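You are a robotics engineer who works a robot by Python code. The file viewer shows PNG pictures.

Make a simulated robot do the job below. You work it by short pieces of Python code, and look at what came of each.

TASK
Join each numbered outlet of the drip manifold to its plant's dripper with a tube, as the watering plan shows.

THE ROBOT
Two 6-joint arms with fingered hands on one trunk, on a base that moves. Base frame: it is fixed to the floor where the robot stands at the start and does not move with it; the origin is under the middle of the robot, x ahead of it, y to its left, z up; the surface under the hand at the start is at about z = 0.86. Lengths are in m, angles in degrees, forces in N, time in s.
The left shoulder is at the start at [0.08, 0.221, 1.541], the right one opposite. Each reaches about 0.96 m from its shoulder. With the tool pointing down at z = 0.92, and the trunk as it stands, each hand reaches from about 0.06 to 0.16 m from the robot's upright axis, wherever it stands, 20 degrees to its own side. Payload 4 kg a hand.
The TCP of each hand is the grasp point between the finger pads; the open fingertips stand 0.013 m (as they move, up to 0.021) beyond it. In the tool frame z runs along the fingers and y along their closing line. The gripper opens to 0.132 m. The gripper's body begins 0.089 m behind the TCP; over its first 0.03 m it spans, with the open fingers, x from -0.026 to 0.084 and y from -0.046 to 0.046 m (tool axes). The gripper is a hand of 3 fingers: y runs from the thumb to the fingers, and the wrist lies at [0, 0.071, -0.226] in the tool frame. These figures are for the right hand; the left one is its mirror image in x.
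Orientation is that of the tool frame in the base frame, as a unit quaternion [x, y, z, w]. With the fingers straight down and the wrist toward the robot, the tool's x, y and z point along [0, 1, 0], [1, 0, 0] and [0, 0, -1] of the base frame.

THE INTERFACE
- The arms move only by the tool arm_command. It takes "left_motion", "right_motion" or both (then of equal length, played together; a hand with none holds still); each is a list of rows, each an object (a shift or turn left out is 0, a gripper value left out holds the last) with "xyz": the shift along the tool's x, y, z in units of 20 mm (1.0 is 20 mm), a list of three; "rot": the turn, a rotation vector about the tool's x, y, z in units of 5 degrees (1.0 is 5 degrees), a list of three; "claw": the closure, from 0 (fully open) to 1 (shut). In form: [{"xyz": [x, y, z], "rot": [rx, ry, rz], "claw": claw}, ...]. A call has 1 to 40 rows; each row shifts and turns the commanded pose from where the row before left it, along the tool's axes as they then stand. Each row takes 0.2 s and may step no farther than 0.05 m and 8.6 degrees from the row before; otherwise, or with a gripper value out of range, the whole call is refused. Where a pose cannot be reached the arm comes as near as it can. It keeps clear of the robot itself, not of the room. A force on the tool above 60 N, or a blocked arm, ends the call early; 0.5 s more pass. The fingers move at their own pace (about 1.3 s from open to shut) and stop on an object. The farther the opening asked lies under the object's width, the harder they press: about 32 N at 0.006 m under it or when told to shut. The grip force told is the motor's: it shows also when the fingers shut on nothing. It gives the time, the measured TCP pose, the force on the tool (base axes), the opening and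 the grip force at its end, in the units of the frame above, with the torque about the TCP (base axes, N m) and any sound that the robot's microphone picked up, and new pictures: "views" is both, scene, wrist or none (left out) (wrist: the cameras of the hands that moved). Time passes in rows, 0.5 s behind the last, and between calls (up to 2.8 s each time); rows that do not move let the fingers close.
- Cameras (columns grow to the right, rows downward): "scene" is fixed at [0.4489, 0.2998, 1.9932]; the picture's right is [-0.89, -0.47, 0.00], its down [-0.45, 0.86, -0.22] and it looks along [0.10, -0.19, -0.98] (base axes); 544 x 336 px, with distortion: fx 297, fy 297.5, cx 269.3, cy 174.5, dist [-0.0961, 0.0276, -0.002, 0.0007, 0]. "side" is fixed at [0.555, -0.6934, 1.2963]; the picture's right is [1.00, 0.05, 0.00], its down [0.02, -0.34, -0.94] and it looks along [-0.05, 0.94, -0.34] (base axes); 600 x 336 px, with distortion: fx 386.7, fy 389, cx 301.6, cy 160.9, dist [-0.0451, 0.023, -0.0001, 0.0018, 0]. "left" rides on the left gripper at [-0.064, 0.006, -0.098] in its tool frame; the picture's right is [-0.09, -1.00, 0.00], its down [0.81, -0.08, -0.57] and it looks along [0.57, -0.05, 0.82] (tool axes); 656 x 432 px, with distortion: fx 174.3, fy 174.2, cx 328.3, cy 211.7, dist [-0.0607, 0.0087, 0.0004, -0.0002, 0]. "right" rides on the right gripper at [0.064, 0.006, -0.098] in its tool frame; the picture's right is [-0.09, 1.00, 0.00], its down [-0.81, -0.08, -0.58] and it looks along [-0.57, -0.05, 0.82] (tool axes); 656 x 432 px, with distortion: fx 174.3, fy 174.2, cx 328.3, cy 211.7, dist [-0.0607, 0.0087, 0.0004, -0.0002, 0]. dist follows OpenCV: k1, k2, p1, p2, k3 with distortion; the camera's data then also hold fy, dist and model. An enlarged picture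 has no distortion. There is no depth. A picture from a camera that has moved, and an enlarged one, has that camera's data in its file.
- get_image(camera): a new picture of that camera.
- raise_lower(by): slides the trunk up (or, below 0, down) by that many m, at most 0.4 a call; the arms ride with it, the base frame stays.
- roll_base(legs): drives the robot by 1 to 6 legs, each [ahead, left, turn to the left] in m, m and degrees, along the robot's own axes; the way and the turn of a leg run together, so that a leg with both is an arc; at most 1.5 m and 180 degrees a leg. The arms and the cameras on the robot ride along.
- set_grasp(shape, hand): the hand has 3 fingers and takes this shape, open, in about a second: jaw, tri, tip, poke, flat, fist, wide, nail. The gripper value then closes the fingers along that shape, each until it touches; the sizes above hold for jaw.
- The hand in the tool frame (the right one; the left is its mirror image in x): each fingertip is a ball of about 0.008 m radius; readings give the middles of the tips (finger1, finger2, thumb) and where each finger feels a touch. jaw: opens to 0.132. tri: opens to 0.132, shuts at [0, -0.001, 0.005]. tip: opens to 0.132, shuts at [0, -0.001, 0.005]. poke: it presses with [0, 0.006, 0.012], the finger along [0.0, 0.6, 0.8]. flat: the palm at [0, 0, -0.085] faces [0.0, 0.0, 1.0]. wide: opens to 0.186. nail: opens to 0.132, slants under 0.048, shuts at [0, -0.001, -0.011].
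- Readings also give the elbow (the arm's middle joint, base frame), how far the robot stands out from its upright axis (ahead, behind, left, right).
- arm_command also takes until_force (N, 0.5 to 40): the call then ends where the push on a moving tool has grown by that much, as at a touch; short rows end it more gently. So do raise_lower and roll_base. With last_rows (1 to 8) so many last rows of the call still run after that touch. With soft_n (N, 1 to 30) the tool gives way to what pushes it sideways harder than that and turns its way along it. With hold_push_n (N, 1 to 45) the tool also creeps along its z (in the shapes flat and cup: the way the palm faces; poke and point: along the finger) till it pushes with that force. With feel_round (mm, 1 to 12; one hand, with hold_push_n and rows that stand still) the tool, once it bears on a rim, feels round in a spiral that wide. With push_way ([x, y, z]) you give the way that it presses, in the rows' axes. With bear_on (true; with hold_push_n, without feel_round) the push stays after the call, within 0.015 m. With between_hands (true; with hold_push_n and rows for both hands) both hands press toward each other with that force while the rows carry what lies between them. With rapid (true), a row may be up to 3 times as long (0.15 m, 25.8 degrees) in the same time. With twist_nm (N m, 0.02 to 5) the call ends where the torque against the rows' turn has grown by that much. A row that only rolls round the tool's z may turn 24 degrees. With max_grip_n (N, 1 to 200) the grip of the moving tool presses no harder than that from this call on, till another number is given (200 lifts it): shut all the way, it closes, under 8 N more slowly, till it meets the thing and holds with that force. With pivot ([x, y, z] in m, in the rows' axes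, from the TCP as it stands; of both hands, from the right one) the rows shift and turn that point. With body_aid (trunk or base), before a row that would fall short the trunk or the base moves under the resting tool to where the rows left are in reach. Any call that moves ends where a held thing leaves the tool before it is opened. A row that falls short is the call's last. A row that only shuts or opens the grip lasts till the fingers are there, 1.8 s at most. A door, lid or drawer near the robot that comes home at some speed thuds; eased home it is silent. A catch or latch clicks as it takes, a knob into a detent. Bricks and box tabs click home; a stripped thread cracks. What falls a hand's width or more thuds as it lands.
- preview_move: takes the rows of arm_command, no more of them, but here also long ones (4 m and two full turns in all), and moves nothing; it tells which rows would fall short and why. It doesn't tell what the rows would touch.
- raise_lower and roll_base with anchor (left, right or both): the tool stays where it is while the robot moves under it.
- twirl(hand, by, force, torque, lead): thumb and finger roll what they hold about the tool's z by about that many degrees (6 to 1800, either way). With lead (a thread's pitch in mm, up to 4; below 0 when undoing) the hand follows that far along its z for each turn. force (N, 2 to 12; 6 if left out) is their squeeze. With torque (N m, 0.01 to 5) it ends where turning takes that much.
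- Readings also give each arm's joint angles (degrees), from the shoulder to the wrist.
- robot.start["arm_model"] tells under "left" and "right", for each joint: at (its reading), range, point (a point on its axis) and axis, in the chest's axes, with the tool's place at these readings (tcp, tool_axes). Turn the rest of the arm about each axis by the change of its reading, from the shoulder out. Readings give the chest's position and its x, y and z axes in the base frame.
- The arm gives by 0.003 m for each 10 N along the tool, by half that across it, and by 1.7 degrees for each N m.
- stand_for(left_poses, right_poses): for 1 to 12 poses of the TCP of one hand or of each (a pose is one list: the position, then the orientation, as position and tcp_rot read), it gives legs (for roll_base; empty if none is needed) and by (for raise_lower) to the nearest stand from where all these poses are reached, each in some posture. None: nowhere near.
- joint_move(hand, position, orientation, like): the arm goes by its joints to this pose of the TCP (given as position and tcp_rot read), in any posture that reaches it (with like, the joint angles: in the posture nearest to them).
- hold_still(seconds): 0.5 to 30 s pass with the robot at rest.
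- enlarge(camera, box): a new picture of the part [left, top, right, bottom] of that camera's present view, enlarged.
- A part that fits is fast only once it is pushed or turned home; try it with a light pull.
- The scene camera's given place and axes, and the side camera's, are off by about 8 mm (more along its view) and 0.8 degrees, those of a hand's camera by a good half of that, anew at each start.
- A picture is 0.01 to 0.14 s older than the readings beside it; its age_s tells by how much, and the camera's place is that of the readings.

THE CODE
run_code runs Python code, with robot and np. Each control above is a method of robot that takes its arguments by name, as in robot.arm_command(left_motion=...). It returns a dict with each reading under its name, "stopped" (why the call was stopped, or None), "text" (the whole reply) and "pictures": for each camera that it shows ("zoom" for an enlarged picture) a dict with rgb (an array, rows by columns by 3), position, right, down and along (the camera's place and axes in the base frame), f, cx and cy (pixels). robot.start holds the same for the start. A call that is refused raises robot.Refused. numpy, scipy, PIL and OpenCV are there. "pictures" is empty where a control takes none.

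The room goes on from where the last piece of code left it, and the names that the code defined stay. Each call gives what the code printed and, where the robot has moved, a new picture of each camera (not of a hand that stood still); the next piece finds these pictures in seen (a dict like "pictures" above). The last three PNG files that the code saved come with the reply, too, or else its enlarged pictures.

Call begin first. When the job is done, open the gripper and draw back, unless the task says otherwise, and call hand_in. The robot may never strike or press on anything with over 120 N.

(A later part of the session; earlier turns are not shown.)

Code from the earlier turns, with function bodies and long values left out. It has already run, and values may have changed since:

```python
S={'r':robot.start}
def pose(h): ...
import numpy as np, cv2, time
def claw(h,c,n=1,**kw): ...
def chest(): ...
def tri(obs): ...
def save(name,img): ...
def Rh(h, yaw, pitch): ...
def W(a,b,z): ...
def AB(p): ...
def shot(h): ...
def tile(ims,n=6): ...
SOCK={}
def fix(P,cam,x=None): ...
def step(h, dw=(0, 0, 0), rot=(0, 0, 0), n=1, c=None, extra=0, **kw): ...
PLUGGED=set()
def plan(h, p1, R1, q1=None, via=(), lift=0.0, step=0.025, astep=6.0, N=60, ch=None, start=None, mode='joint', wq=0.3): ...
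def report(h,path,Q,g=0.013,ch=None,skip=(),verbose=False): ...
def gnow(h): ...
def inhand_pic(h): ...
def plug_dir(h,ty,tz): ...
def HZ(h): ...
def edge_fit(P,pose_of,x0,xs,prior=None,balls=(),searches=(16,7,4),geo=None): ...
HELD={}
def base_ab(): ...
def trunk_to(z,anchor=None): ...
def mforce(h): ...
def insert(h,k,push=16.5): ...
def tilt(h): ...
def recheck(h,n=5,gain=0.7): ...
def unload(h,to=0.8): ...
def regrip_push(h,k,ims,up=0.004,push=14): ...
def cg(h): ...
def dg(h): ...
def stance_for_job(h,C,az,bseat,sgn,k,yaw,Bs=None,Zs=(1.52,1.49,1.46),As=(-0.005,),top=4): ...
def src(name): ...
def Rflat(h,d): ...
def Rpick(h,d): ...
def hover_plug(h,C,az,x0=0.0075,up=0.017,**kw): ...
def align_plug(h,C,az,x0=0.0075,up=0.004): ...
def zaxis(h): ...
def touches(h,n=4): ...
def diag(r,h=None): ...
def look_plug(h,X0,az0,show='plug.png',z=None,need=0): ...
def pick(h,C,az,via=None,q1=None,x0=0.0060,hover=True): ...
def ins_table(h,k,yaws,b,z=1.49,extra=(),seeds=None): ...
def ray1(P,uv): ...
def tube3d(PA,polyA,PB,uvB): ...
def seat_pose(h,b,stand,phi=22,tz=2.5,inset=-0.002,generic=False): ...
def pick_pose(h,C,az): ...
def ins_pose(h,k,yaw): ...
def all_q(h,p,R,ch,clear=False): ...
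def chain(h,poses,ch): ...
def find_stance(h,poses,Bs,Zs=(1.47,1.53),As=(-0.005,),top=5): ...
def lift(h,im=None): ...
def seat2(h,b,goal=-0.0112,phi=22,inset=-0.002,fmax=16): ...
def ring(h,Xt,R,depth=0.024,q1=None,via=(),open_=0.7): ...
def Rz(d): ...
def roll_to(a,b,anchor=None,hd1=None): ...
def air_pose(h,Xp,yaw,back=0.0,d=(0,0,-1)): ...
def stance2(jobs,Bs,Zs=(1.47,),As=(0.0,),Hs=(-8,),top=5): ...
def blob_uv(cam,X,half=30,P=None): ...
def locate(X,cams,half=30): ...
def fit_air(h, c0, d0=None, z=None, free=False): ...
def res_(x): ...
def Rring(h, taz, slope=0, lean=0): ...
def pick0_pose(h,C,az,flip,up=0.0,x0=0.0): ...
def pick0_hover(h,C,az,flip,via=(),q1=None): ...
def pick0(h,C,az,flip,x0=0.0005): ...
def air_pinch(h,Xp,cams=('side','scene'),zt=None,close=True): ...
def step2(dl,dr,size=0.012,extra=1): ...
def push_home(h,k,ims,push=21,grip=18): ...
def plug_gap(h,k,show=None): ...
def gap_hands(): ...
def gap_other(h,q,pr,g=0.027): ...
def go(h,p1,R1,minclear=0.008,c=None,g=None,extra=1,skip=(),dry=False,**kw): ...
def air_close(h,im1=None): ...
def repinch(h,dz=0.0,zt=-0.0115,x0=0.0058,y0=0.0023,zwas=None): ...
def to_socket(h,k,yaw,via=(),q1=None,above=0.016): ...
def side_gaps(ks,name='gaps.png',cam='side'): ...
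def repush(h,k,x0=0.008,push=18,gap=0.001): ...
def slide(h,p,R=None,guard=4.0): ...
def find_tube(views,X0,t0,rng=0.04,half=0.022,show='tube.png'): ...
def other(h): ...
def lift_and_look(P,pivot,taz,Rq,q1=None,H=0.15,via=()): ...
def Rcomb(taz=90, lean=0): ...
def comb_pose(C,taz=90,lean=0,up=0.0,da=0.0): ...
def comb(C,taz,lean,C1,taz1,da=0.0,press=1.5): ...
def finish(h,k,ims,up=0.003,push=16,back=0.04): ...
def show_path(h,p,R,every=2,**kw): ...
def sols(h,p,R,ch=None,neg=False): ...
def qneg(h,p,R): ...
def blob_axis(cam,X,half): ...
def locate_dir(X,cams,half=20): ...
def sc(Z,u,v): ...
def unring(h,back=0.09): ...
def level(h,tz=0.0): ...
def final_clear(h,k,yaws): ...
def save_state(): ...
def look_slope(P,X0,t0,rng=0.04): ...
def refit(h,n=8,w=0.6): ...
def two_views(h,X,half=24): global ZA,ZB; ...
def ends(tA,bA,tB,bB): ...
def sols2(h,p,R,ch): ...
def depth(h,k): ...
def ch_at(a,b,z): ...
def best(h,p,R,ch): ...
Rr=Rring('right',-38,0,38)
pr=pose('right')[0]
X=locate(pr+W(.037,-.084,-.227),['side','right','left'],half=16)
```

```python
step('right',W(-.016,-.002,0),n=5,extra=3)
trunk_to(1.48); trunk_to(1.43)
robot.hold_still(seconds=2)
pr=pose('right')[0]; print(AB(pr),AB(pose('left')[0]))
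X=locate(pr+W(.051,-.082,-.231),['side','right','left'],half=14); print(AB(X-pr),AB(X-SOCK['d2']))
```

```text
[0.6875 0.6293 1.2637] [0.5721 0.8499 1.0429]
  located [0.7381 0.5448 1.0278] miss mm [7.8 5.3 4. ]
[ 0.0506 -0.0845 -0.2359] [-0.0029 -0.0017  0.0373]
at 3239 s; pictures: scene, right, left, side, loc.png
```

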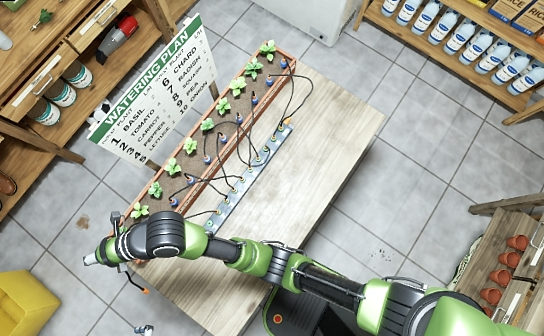

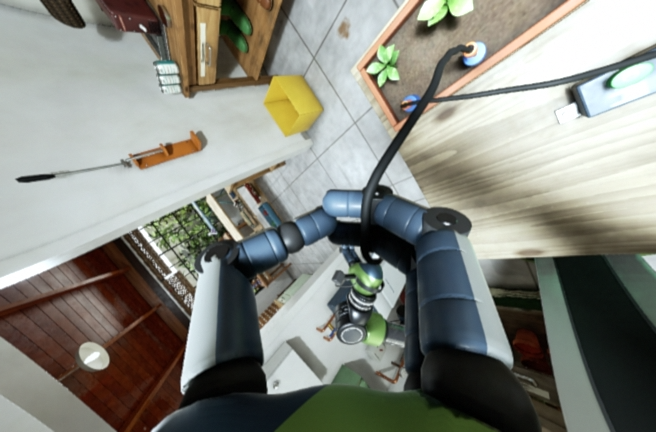

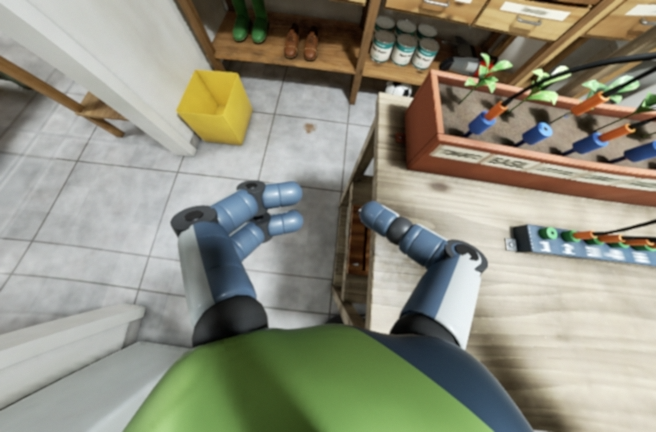

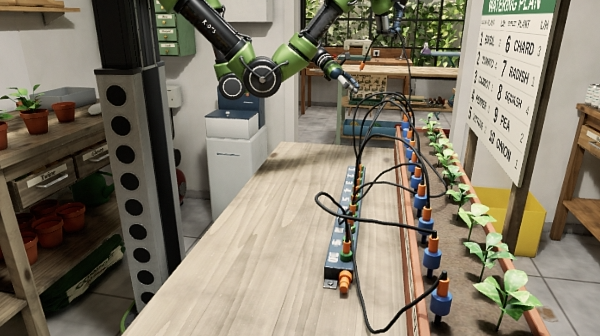

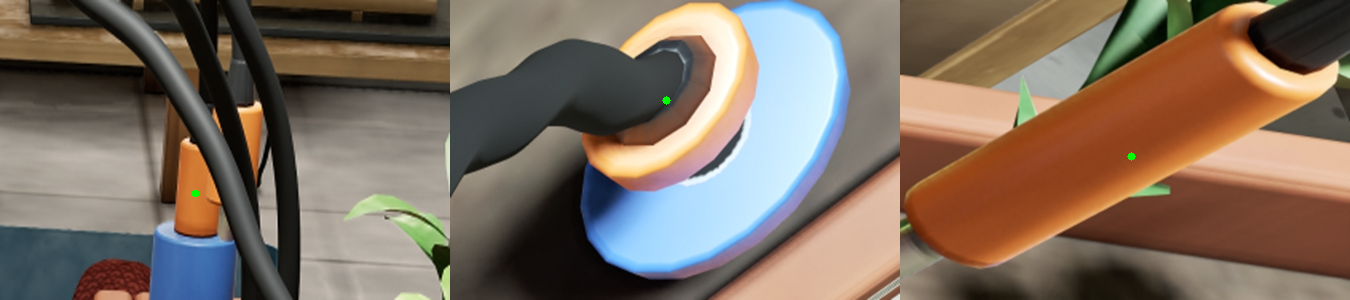

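```python
X=locate(pr+W(.051,-.082,-.231),['right','left'],half=22); print(AB(X-pr),AB(X-SOCK['d2']))
Pc=fix(shot('scene'),'scene'); Ps=fix(shot('side'),'side')
Xs=np.array(tri([(Pc,(146,291)),(Ps,(362,66))])); print('short',AB(Xs))
pa,Ra=air_pose('left',X,-26,back=.075)
go('left',pa,Ra,q1=qneg('left',pa,Ra),via=[W(.52,.74,1.01),W(.56,.64,1.02)],step=.03,astep=8,dry=True);
```

```text
located [0.741  0.545  1.0316] miss mm [1.8 1.8]
[ 0.0536 -0.0844 -0.2321] [ 0.     -0.0016  0.041 ]
short [0.5896 0.6731 1.1576]
[0.572 0.85  1.043] z [ 0.76 -0.07 -0.64] [ 14   5 113  53 -86  64] (0.1753, 'table', 'fore')
[0.562 0.828 1.036] z [ 0.79 -0.12 -0.6 ] [ 13   2 114  56 -84  59] (0.1757, 'table', 'tip')
[0.551 0.806 1.03 ] z [ 0.81 -0.18 -0.56] [ 12  -2 115  59 -82  54] (0.1665, 'table', 'tip')
[0.541 0.784 1.023] z [ 0.83 -0.23 -0.51] [ 11  -5 115  62 -80  48] (0.1537, 'table', 'tip')
[0.53  0.762 1.017] z [ 0.84 -0.27 -0.46] [ 10  -8 115  65 -78  43] (0.1418, 'table', 'tip')
[0.522 0.734 1.011] z [ 0.86 -0.32 -0.4 ] [  7 -10 114  68 -75  36] (0.133, 'table', 'dj')
[0.532 0.711 1.013] z [ 0.87 -0.36 -0.35] [  4 -10 112  71 -72  33] (0.1328, 'table', 'dj')
[0.541 0.688 1.015] z [ 0.87 -0.39 -0.3 ] [  1  -9 110  73 -69  29] (0.1343, 'table', 'dj')
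[0.55  0.664 1.018] z [ 0.88 -0.42 -0.25] [ -3  -8 107  75 -66  25] (0.1358, 'table', 'dj')
[0.56  0.641 1.02 ] z [ 0.88 -0.44 -0.2 ] [ -6  -7 105  77 -62  22] (0.1342, 'table', 'wrist')
[0.58  0.627 1.023] z [ 0.88 -0.45 -0.16] [ -8  -4 100  79 -60  18] (0.1259, 'planter', 'dj')
[0.601 0.613 1.026] z [ 0.88 -0.45 -0.12] [-10   0  96  82 -58  14] (0.1068, 'planter', 'dj')
[0.622 0.6   1.029] z [ 0.89 -0.45 -0.08] [-12   3  92  84 -56  11] (0.089, 'planter', 'dj')
[0.643 0.586 1.032] z [ 0.89 -0.45 -0.05] [-14   6  87  86 -53   7] (0.0734, 'planter', 'dj')
[0.664 0.573 1.035] z [ 0.9  -0.44 -0.02] [-15  10  82  88 -51   3] (0.0568, 'pd1', 'dj')
[0.68  0.562 1.037] z [ 0.9  -0.44  0.  ] [-16  12  78  90 -50   1] (0.0451, 'pd1', 'dj')
rows 15 start (0.1753, 'table', 'fore') min (0.0451, 'pd1', 'dj') at 15 end (0.0451, 'pd1', 'dj') margin 31 q [-16  12  78  90 -50   1]
every row is in reach
left fingertips at the last pose, as now bent (base frame): [[0.753, 0.492, 1.049], [0.753, 0.491, 1.025], [0.727, 0.441, 1.037]]
at 3239 s; pictures: scene, side, loc.png
```

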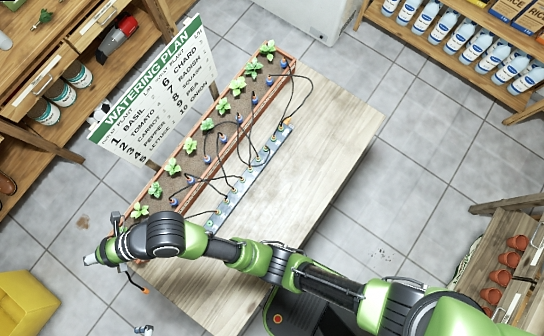

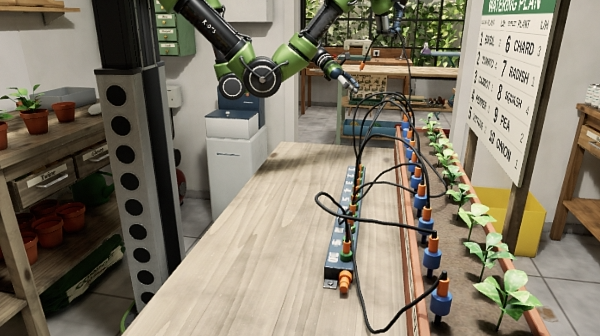

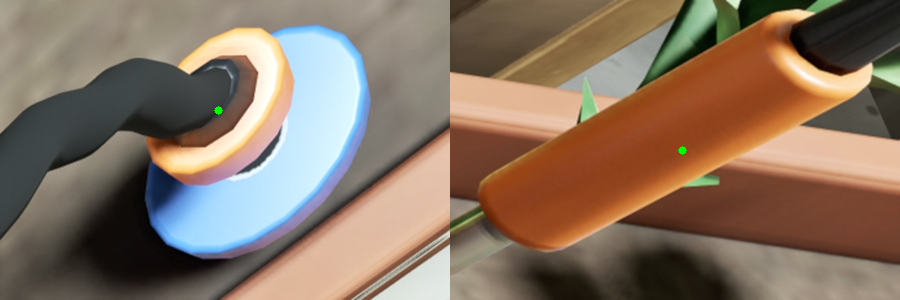

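```python
step('right',[0,0,-.005],n=3,extra=1); X=X-[0,0,.005]
claw('left',.78,n=2)
pa,Ra=air_pose('left',X,-26,back=.06)
go('left',pa,Ra,q1=qneg('left',pa,Ra),via=[W(.52,.74,1.01),W(.56,.64,1.02)],step=.015,extra=3)
```

```text
rows 30 start (0.1759, 'table', 'fore') min (0.0377, 'pd1', 'dj') at 30 end (0.0377, 'pd1', 'dj') margin 30 q [-17  15  74  91 -49  -2]
at 3247 s; pictures: scene, right, left, side
```

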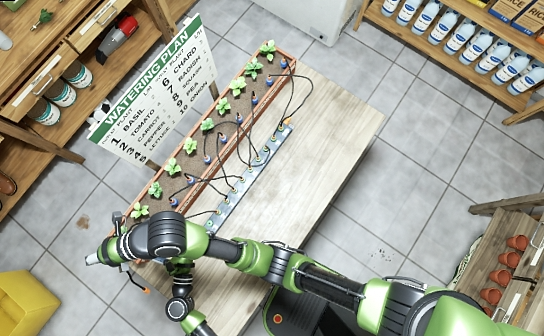

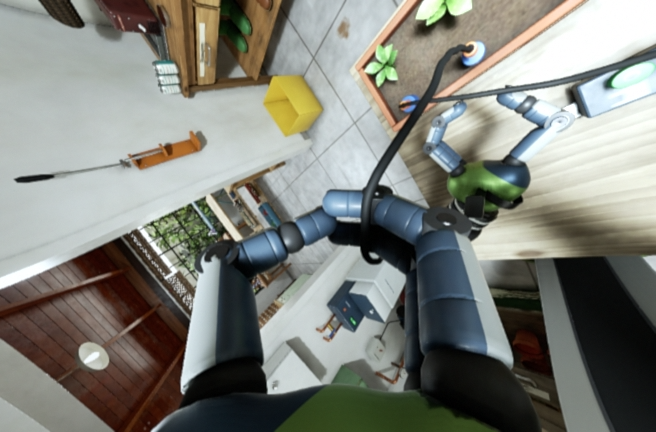

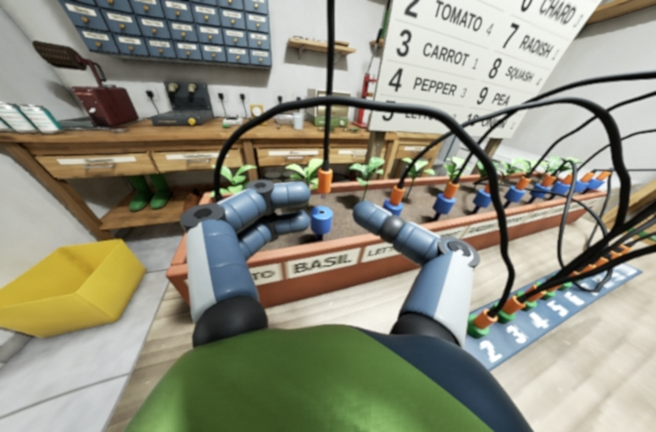

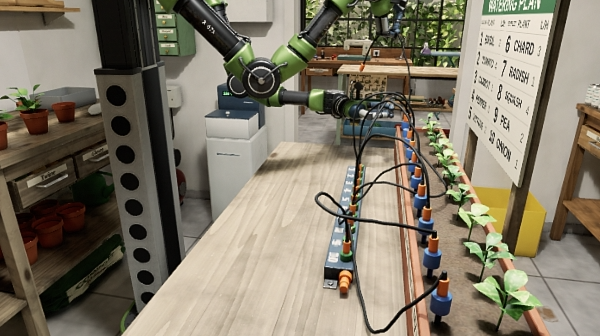

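```python
pa2,Ra2=air_pose('left',X,-26,back=0); path,Q=plan('left',pa2,Ra2,step=.02); print(report('left',path,Q,gnow('left'),verbose=False))
air_pinch('left',X,cams=('right',))
refit('left')
print(HELD['left'])
```

```text
rows 3 start (0.0387, 'pd1', 'dj') min (0.0176, 'pd1', 'mj') at 3 end (0.0176, 'pd1', 'mj') margin 56 q [-18  26  58  96 -49  -9]
(0.0387, 0.0176)
  located [0.7429 0.5442 1.0244] miss mm [0.7 0.7]
  air: c [ 6.2  5.9 49.5] tilt y,z [ 0.1 -2.9] [29, 28, 21] rms 0.57
  air: c [ 3.3  5.9 44.3] tilt y,z [0.3 2.3] [29, 40, 21] rms 0.37
  air: c [  6.9   2.6 -11.5] tilt y,z [ 0.1 -1.9] [29, 19, 21] rms 0.65
  air: c [  4.5   2.7 -14.2] tilt y,z [0.1 0.9] [29, 39, 21] rms 0.44
  size says dz [-5.2 -2.7]
  air: c [  5.2   1.2 -11.5] tilt y,z [0.1 1.2] [29, 39, 21] rms 0.44
  light [[-11.2, 4.6, -12.2], [11.2, 6.0, -9.6], [1.1, -5.9, -12.0]]
  touches [[-11.1, 4.9, -12.2], [11.0, 5.6, -11.0], [1.0, -6.1, -12.1]] axis z -12.2 gap 0.0065
Traceback (most recent call last):
  File "code412", line 2, in <module>
    air_pinch('left',X,cams=('right',))
    ~~~~~~~~~^^^^^^^^^^^^^^^^^^^^^^^^^^
ValueError: array must not contain infs or NaNs
at 3259 s; pictures: scene, left, side, loc.png, air.png
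```

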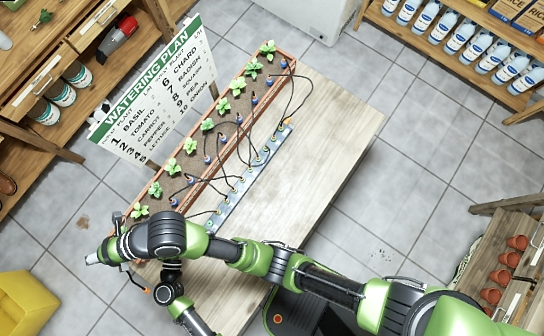

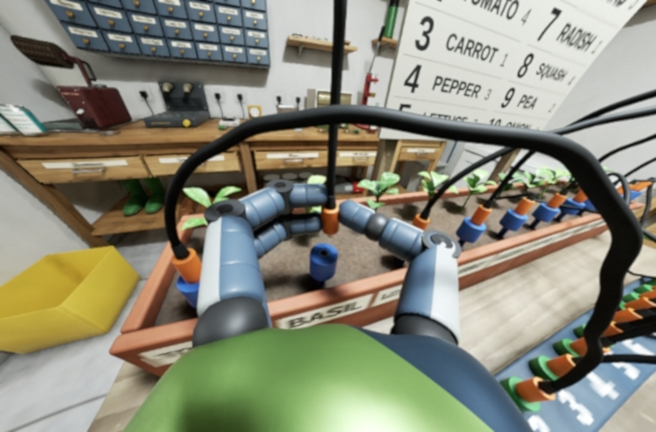

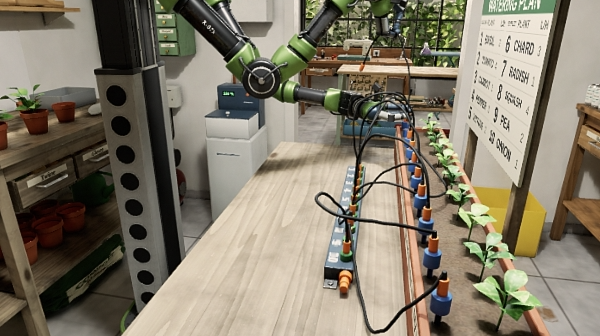

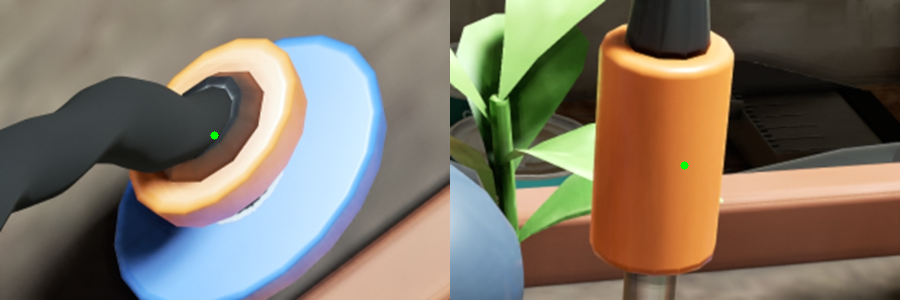

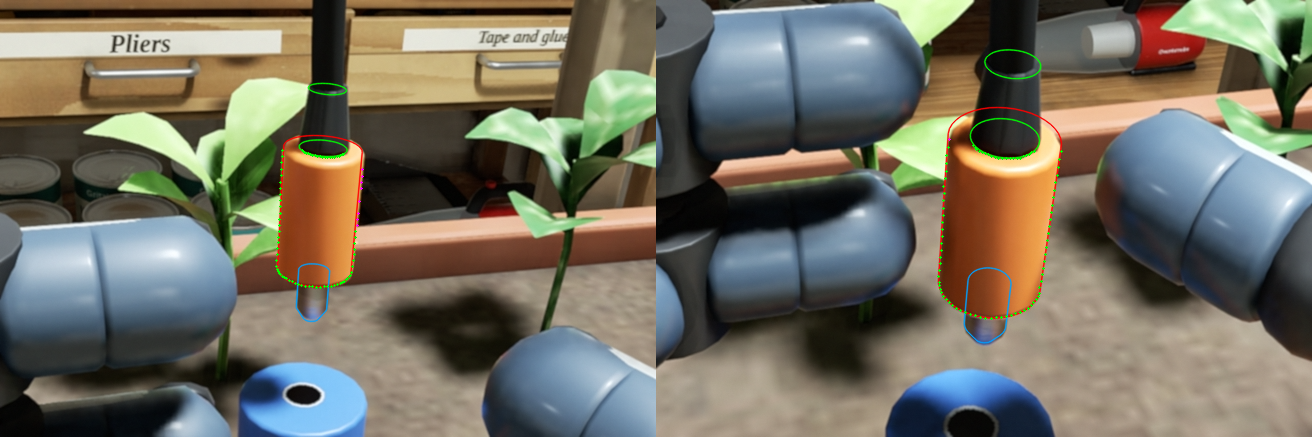

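```python
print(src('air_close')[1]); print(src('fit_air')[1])
print(touches('left',3),S['r']['left_finger_gap'],S['r']['left_finger_force'])
save('pinch.png',inhand_pic('left')['rgb'])
```

```text
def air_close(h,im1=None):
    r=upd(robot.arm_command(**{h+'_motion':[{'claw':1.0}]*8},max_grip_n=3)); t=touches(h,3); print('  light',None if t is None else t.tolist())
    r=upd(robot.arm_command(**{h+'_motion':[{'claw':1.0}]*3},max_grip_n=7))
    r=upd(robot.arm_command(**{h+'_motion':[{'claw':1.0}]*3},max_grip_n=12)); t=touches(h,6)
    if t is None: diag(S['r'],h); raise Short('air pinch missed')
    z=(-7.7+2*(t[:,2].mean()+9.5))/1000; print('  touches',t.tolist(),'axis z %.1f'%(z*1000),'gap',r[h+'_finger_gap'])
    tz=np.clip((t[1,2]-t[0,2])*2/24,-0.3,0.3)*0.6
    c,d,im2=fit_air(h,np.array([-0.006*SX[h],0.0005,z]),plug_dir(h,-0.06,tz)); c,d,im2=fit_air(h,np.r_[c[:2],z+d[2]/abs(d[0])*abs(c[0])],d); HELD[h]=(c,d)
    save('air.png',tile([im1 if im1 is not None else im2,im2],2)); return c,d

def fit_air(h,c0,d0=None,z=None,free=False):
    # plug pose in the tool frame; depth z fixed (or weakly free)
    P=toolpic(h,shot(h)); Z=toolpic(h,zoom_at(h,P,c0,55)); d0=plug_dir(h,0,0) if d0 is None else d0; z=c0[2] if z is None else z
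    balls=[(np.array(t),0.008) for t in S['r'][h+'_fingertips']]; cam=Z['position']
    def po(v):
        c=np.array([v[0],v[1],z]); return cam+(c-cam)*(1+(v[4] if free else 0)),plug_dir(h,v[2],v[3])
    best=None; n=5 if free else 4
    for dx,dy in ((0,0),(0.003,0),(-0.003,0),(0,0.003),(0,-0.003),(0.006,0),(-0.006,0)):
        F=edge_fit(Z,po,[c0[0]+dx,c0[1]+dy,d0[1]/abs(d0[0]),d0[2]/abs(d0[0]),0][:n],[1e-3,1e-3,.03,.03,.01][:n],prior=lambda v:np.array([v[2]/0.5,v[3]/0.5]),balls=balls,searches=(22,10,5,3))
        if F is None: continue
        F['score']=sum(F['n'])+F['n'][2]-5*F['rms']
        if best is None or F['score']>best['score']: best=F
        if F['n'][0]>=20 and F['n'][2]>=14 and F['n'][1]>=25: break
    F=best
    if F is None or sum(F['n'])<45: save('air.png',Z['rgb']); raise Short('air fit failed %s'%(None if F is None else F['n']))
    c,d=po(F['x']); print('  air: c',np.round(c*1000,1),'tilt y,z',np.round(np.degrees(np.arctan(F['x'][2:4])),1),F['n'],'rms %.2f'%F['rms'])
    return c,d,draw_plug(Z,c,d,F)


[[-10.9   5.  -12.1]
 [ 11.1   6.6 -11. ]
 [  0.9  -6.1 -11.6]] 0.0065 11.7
at 3263 s; pictures: scene, side, pinch.png
```

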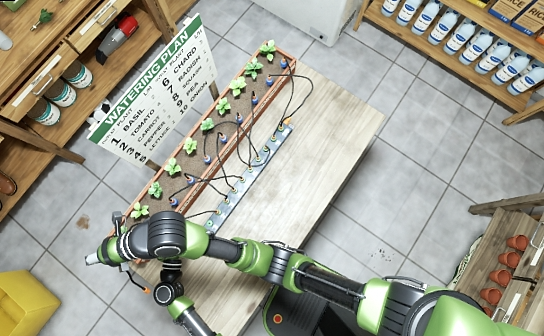

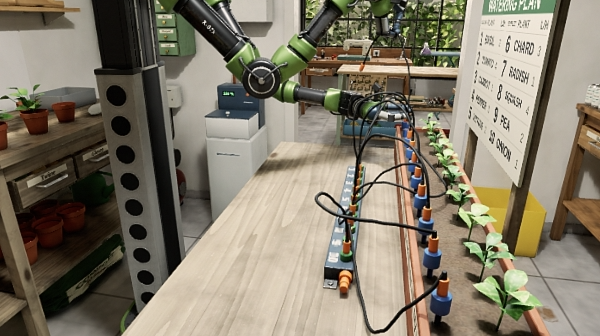

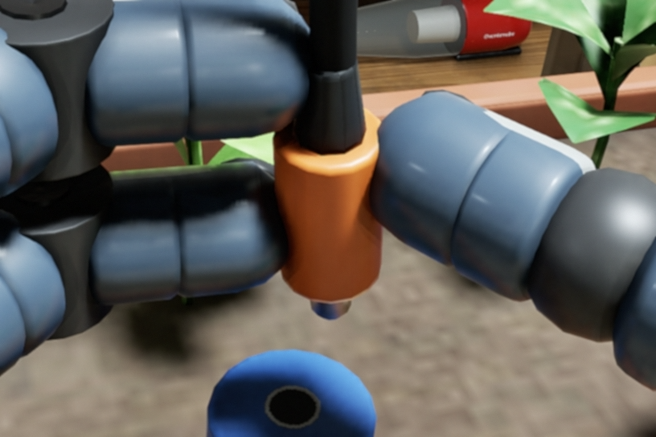

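```python
_edge_fit0=edge_fit
def edge_fit(*a,**k):
    try: return _edge_fit0(*a,**k)
    except ValueError: return None
c,d,im=fit_air('left',np.array([0.0055,0.0005,-0.012]),plug_dir('left',-0.06,0.08)); HELD['left']=(c,d)
refit('left'); c,d=HELD['left']; c,d,im=fit_air('left',c,d); save('air.png',im); print(HELD['left'])
```

```text
air: c [  5.    0.3 -12. ] tilt y,z [-5.1  7.6] [26, 13, 21] rms 0.61
  air: c [  5.5   0.3 -11.4] tilt y,z [-5.2  7.5] [25, 13, 21] rms 0.50
  refit z -12.1 [-12.0, -11.2, -12.1] gap 0.0064
  air: c [  5.6   0.3 -11.4] tilt y,z [-5.1  7.6] [25, 13, 21] rms 0.52
(array([ 0.0055,  0.0003, -0.0114]), array([ 0.9875, -0.0894,  0.1295]))
at 3275 s; pictures: scene, side, air.png
```

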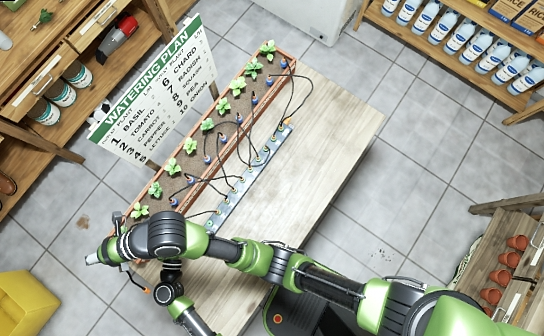

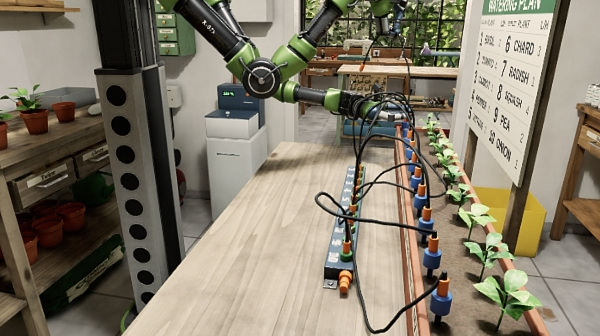

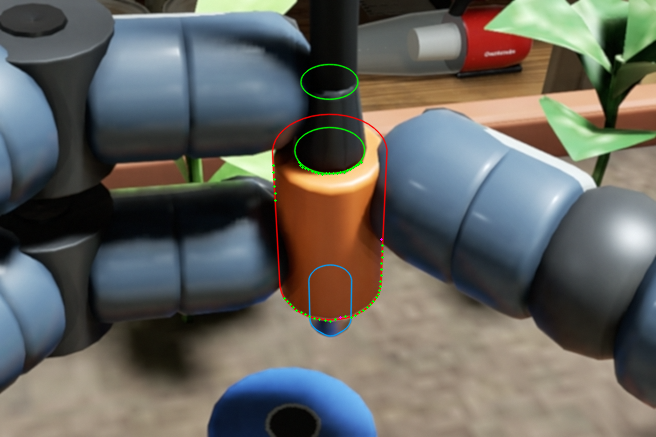

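```python
step('right',W(.01,-.03,-.018),n=6,extra=1)
im=to_socket('left','d2',-26,above=.014)
print(HELD['left'],S['r']['left_joint angles'])
ims=insert('left','d2')
r=step('left',extra=3); F=mforce('left'); print(depth('left','d2'),AB(F),S['r']['left_joint angles'])
```

```text
rows 3 start (0.0205, 'pd1', 'mj') min (0.0191, 'pd1', 'mj') at 3 end (0.0191, 'pd1', 'mj') margin 59 q [-17  25  64  79 -49   8]
  air: c [  5.6   0.2 -11.4] tilt y,z [-5.1  7.3] [26, 14, 21] rms 0.46
(array([ 0.0056,  0.0002, -0.0114]), array([ 0.988 , -0.0878,  0.1267])) [-17.5, 24.9, 0.0, 64.5, 78.6, -49.1, 7.6]
  hole-tip (a,b,z) mm [  0.9   -0.7  -14.82] hole-known [0.19 0.3 ] rad 3.96 rms 0.02 ok lean [-0.   0.2]
  hole-tip (a,b,z) mm [15.81 -4.51 -8.55] hole-known [17.01 -5.14] rad 7.00 rms 0.23 BAD lean [-0.1 -0.3]
  hole-tip (a,b,z) mm [ 8.49 -2.33 -4.02] hole-known [ 8.76 -1.82] rad 4.07 rms 0.61 BAD lean [-0.2 -0.3]
  first touch: depth 1.8 mm [-0.4, 0.8, 1.7] [0.01, 0.03, 0.01] []
1.683688029912922 [-0.6958 -0.0063  0.3   ] [-17.4, 25.6, 0.0, 60.6, 82.0, -48.7, 3.4]
at 3292 s; pictures: scene, right, left, side, ins.png
```

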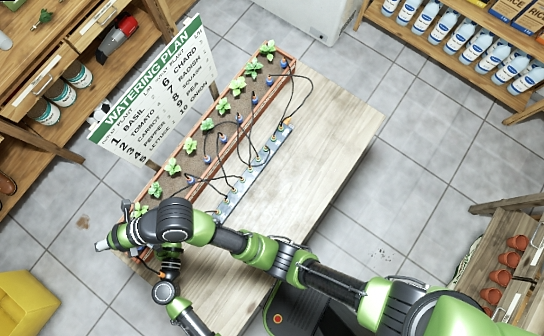

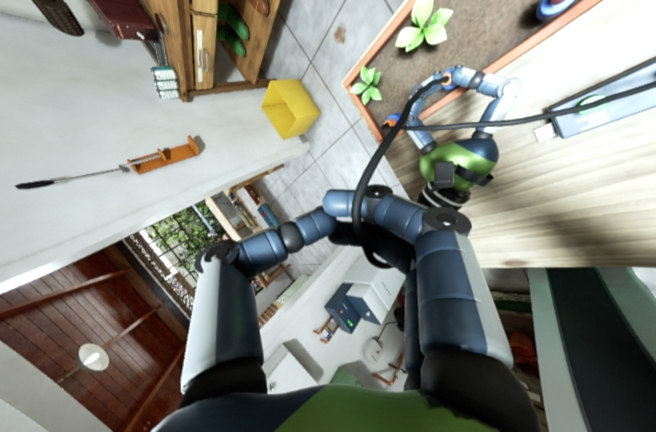

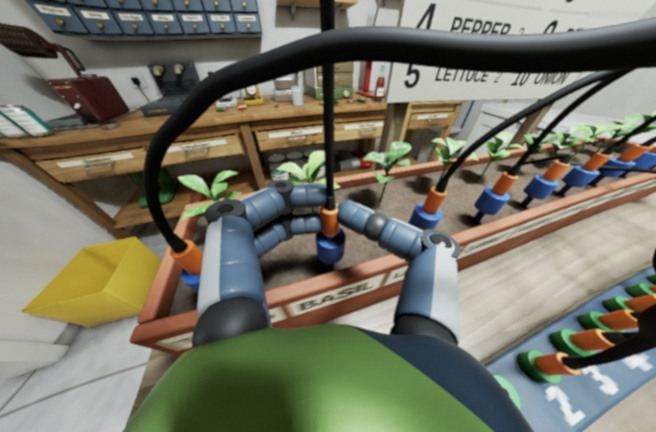

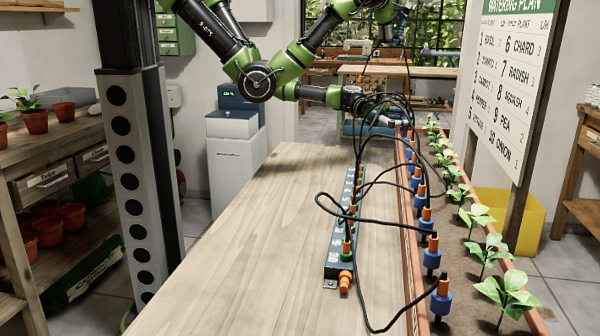

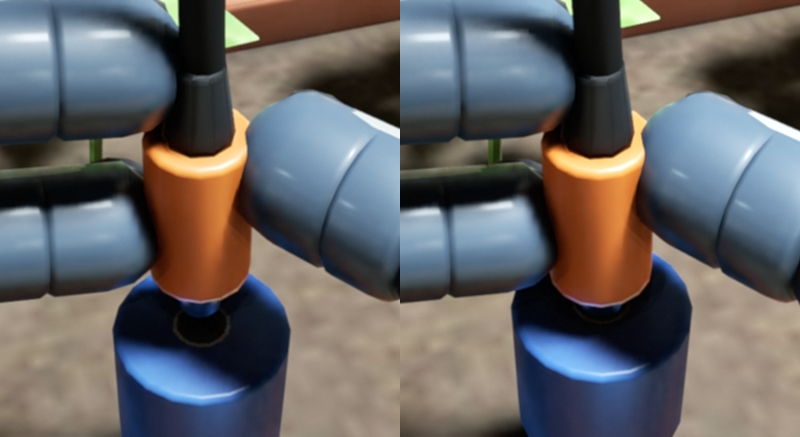

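```python
step('right',W(0,0,-.008),n=3,extra=1)
r=step('left',[0,0,-0.006],n=6,until_force=6); r=step('left',extra=3); F=mforce('left'); print(depth('left','d2'),AB(F),S['r']['left_wrist_torque'])
if np.linalg.norm(F[:2])>1.2:
    step('left',[F[0]*.0003,F[1]*.0003,0],extra=3); print(AB(mforce('left')))
if depth('left','d2')>2.4:
    ok=push_home('left','d2',ims); print(ok)
else:
    ims.append(inhand_pic('left')['rgb']); save('ins.png',tile([i[:,130:530] for i in ims[-3:]],3))
```

```text
2.9375736685416376 [-0.2944 -0.0613  1.42  ] [0.02, 0.02, -0.01]
  pushed: depth 8.9 mm [-4.1, 0.2, 5.8] [0.05, 0.09, 0.01] ['heard: snap'] stopped in row 20 (left hand): the force on the tool changed by as muc
True
at 3301 s; pictures: scene, right, left, side, ins.png
```

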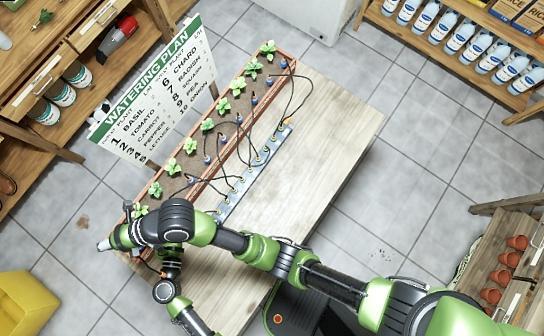

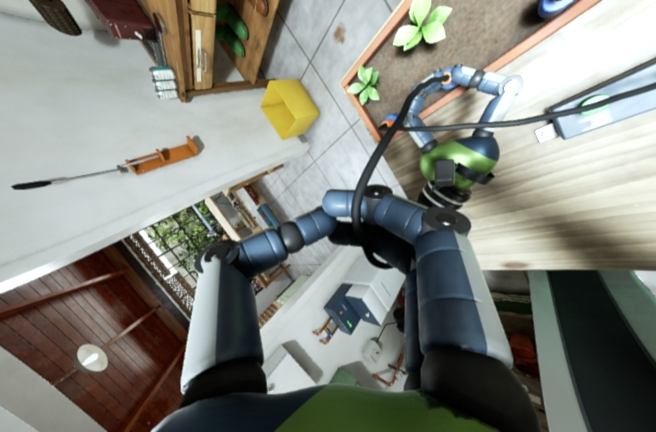

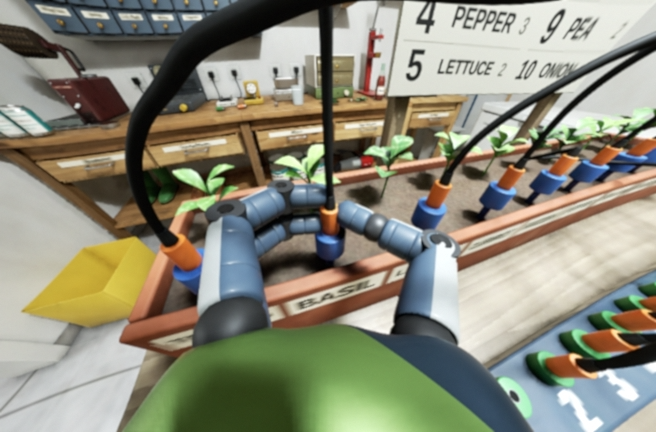

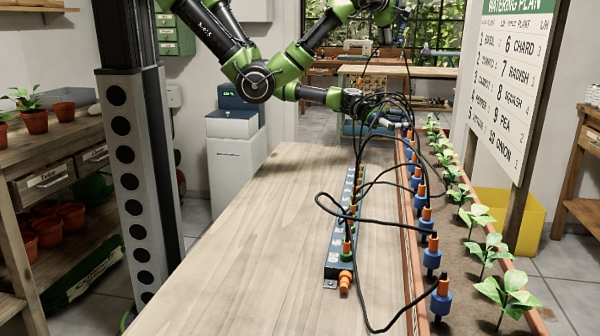

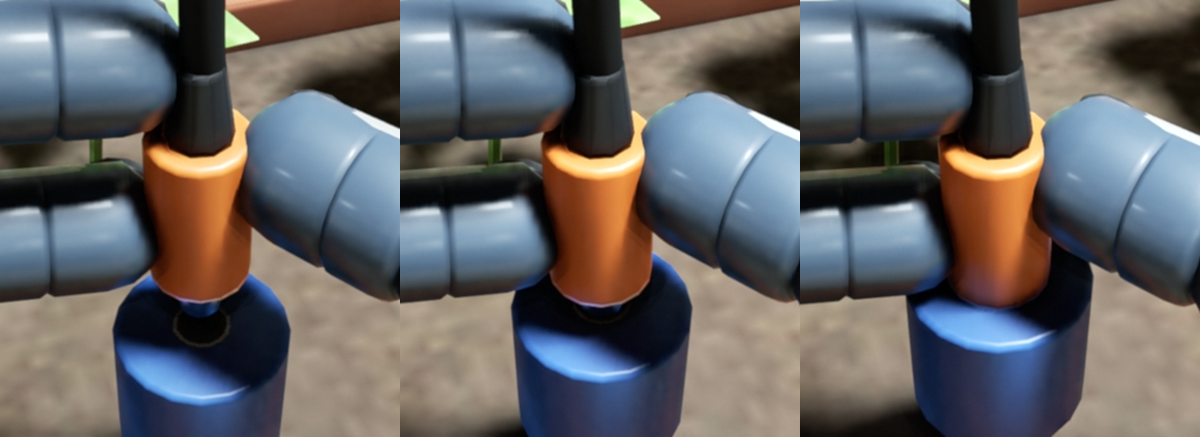

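```python
finish('left','d2',ims)
print(sorted(PLUGGED),AB(pose('left')[0]),AB(pose('right')[0]))
```

```text
pull [-1.05  0.18 -3.39] []
  plug in tool [ 9.9  0.1 -9.9]
  regrip [[-11.2, 4.9, -13.8], [11.2, 7.3, -10.8], [1.2, -5.2, -14.1]]
  second push [] stopped in row 16 (left hand): the force on the tool changed
  left at [ 2.1  -2.08  2.4 ]
  back None [0.7, -0.5, -0.4] []
['d1', 'd10', 'd2', 'd3', 'd4', 'd5', 'd6', 'd7', 'd8', 'd9', 'o10', 'o2', 'o3', 'o4', 'o5', 'o6', 'o7', 'o8', 'o9'] [0.7155 0.5538 1.0151] [0.6988 0.5988 1.2313]
at 3321 s; pictures: scene, left, side, ins.png
```

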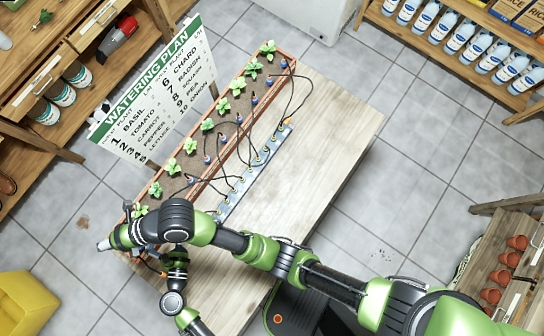

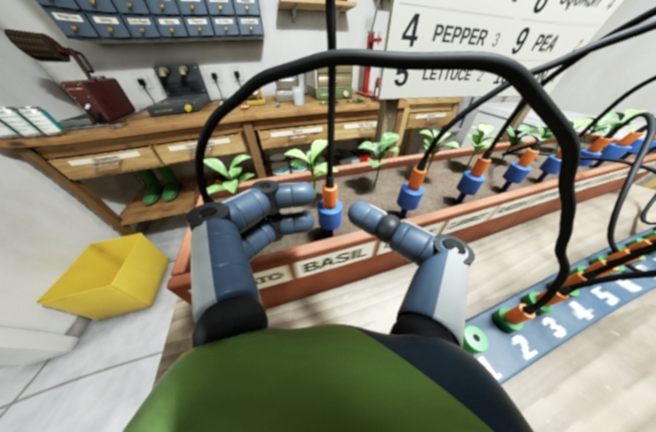

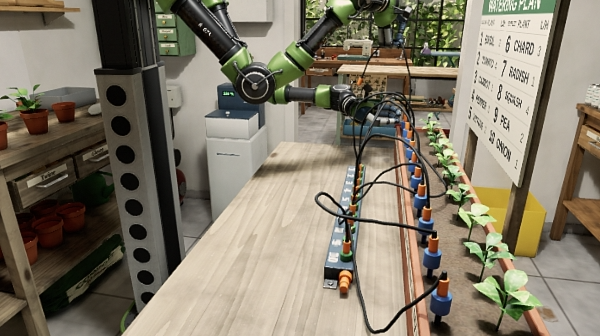

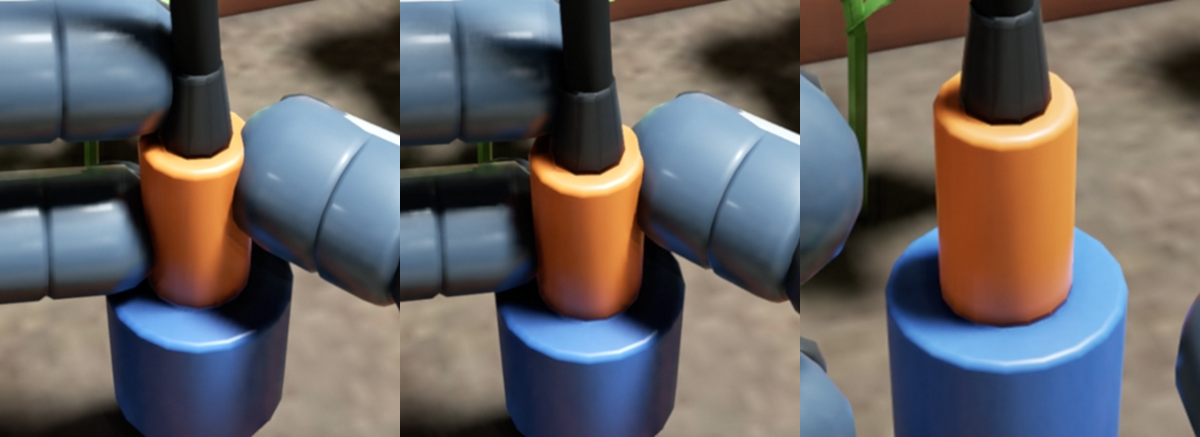

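```python
go('left',W(.66,.57,1.003),Rh('left',-26,2),step=.008)
go('left',W(.45,.60,1.01),Rh('left',-16,2),via=[W(.58,.585,.995)],step=.012,extra=3)
Pc=fix(shot('scene'),'scene'); Ps=fix(shot('side'),'side'); Pl=fix(shot('left'),'left')
```

```text
rows 8 start (0.0258, 'd2', 'tip') min (0.0276, 'd1', 'dj') at 1 end (0.0461, 'planter', 'dj') margin 65 q [-16   9  78  90 -50  -2]
rows 20 start (0.0456, 'planter', 'dj') min (0.0552, 'planter', 'dj') at 1 end (0.0986, 'table', 'wrist') margin 35 q [-25 -25 112  93 -31  -3]
at 3327 s; pictures: scene, left, side
```

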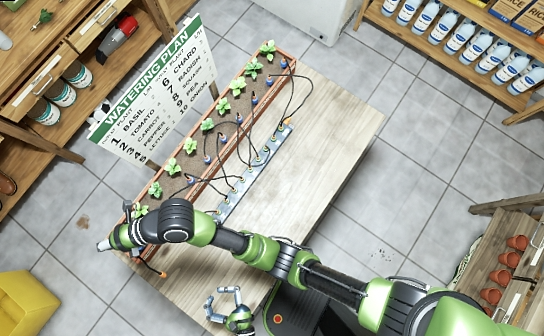

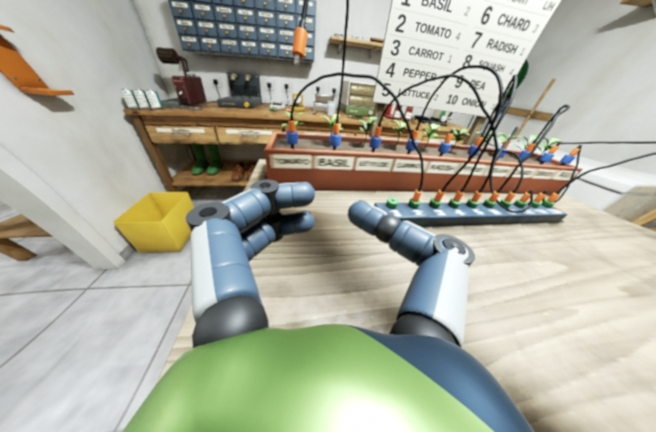

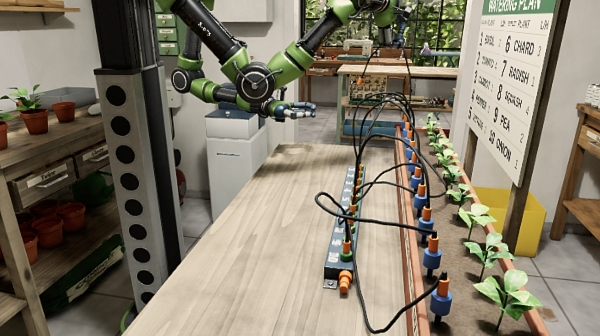

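```python
for (a,b,z) in ((-.02,.533,1.43),(-.06,.52,1.45),(-.07,.50,1.455),(-.06,.48,1.455)):
    ch=ch_at(a,b,z); print(a,b,z)
    print('   ring now',best('right',*pose('right'),ch))
    for taz in (-28,-15): print('   ring',taz,best('right',W(.655,.50,1.185),Rring('right',taz,0,38),ch),best('right',W(.655,.50,1.185),Rring('right',taz,0,17),ch))
    for yaw in (-13,-18):
        print('   left',yaw,best('left',*air_pose('left',W(.55,.51,1.07),yaw),ch),best('left',*air_pose('left',SOCK['o1']+[0,0,.04],yaw),ch),best('left',*air_pose('left',SOCK['o1']+[0,0,-.008],yaw),ch))
```

```text
-0.02 0.533 1.43
   ring now (19.3, [-6, 34, 0, 102, 41, -68, 153])
   ring -28 (32.7, [8, 26, 0, 107, 61, -79, 139]) (19.5, [2, 36, 0, 102, 44, -95, 147])
   ring -15 (27.3, [10, 31, 0, 98, 72, -88, 131]) (14.1, [3, 39, 0, 96, 53, -101, 138])
   left -13 (17.0, [-36, -4, 0, 104, 60, -20, 31]) (15.0, [-40, 13, 0, 62, 138, -19, -49]) (11.9, [-40, 18, 0, 47, 152, -29, -65])
   left -18 (17.0, [-33, -4, 0, 104, 70, -27, 23]) (17.5, [-37, 13, 0, 63, 124, -25, -36]) (17.5, [-38, 17, 0, 47, 139, -32, -54])
-0.06 0.52 1.45
   ring now (24.4, [-6, 37, 0, 92, 43, -62, 148])
   ring -28 (38.0, [6, 30, 0, 97, 62, -75, 134]) (25.2, [1, 39, 0, 92, 43, -90, 142])
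   ring -15 (30.6, [8, 35, 0, 87, 72, -84, 125]) (19.1, [2, 42, 0, 85, 52, -96, 132])
   left -13 (22.5, [-32, 1, 0, 96, 74, -22, 17]) (18.9, [-36, 20, 0, 48, 141, -27, -54]) None
   left -18 (22.7, [-29, 1, 0, 95, 79, -30, 13]) (21.3, [-34, 20, 0, 48, 129, -32, -44]) None
-0.07 0.5 1.455
   ring now (25.1, [-8, 39, 0, 88, 42, -60, 147])
   ring -28 (38.7, [4, 31, 0, 94, 61, -73, 133]) (27.7, [-1, 40, 0, 89, 42, -87, 142])
   ring -15 (32.8, [6, 36, 0, 84, 71, -82, 124]) (21.7, [0, 44, 0, 82, 51, -93, 131])
   left -13 (22.8, [-28, 1, 0, 94, 78, -25, 13]) (21.5, [-33, 21, 0, 46, 138, -30, -52]) None
   left -18 (23.2, [-25, 1, 0, 94, 82, -33, 10]) (21.4, [-31, 21, 0, 46, 128, -35, -43]) None
-0.06 0.48 1.455
   ring now (23.1, [-10, 39, 0, 89, 40, -59, 149])
   ring -28 (37.0, [2, 30, 0, 96, 59, -71, 135]) (28.3, [-3, 39, 0, 90, 41, -87, 143])
   ring -15 (34.1, [4, 35, 0, 87, 70, -81, 126]) (22.4, [-2, 43, 0, 84, 50, -93, 133])
   left -13 (19.9, [-26, -1, 0, 97, 79, -28, 12]) (23.4, [-32, 17, 0, 52, 133, -30, -47]) (8.5, [-32, 26, 0, 27, 147, -42, -64])
   left -18 (20.4, [-23, -1, 0, 97, 82, -35, 10]) (25.5, [-29, 17, 0, 51, 123, -35, -39]) (7.9, [-29, 27, 0, 26, 138, -45, -57])
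at 3327 s; pictures: none, as the robot has not moved
```

```python
claw('right',1.0,n=2,max_grip_n=1.5)
step('right',W(0,-.01,-.012),n=4,extra=1)
roll_to(-.04,.48,anchor='right',hd1=0)
trunk_to(1.44,'right')
slide('right',W(.66,.505,1.19),Rring('right',-16,0,38),guard=2)
print(S['r']['right_joint angles'],AB(pose('left')[0]))
robot.hold_still(seconds=1.5)
```

```text
base [-0.038  0.484] 0.3 None
  slide None [-0.1 -0.3 -0.4] [0.661 0.504 1.19 ] []
[3.7, 33.5, 0.0, 94.1, 68.1, -81.7, 131.3] [0.4301 0.5487 1.02  ]
at 3340 s; pictures: scene, right, left, side
```

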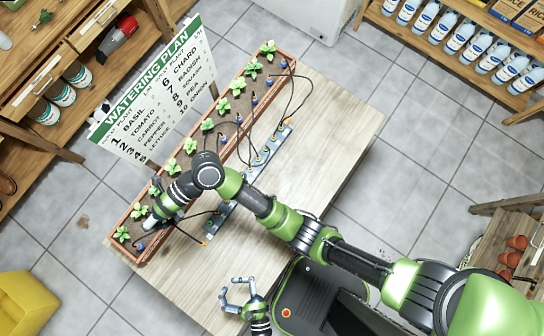

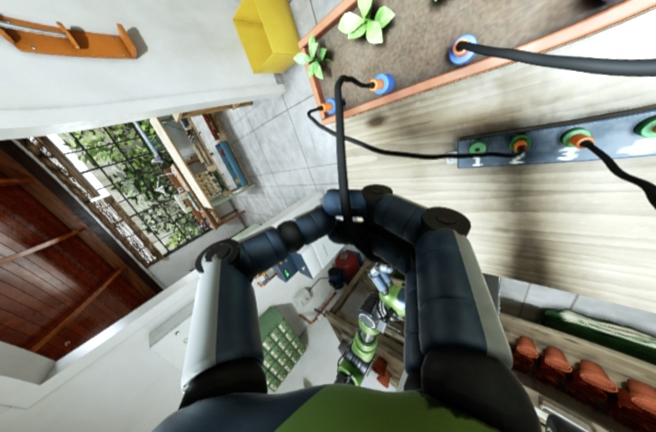

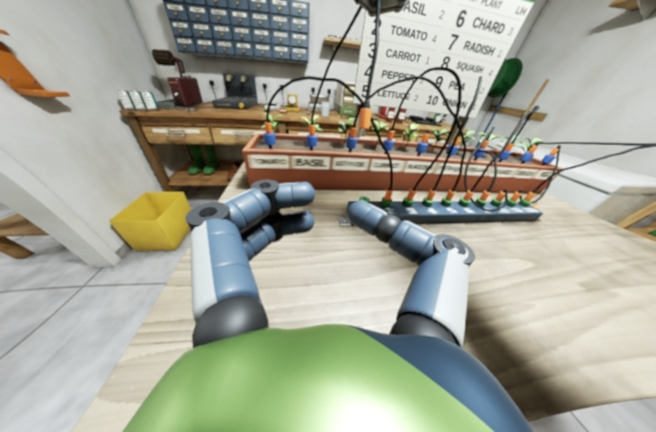

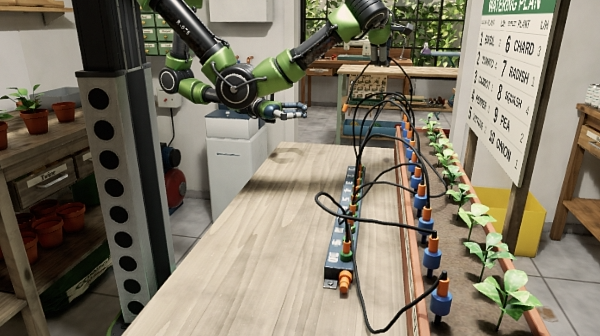

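```python
Ps=fix(shot('side'),'side'); Pl=fix(shot('left'),'left')
X=np.array(tri([(Ps,(345,107)),(Pl,(365,118))])); print(AB(X))
two_views('left',X)
```

```text
[0.5554 0.4933 1.0609]
at 3342 s; pictures: loc.png
```

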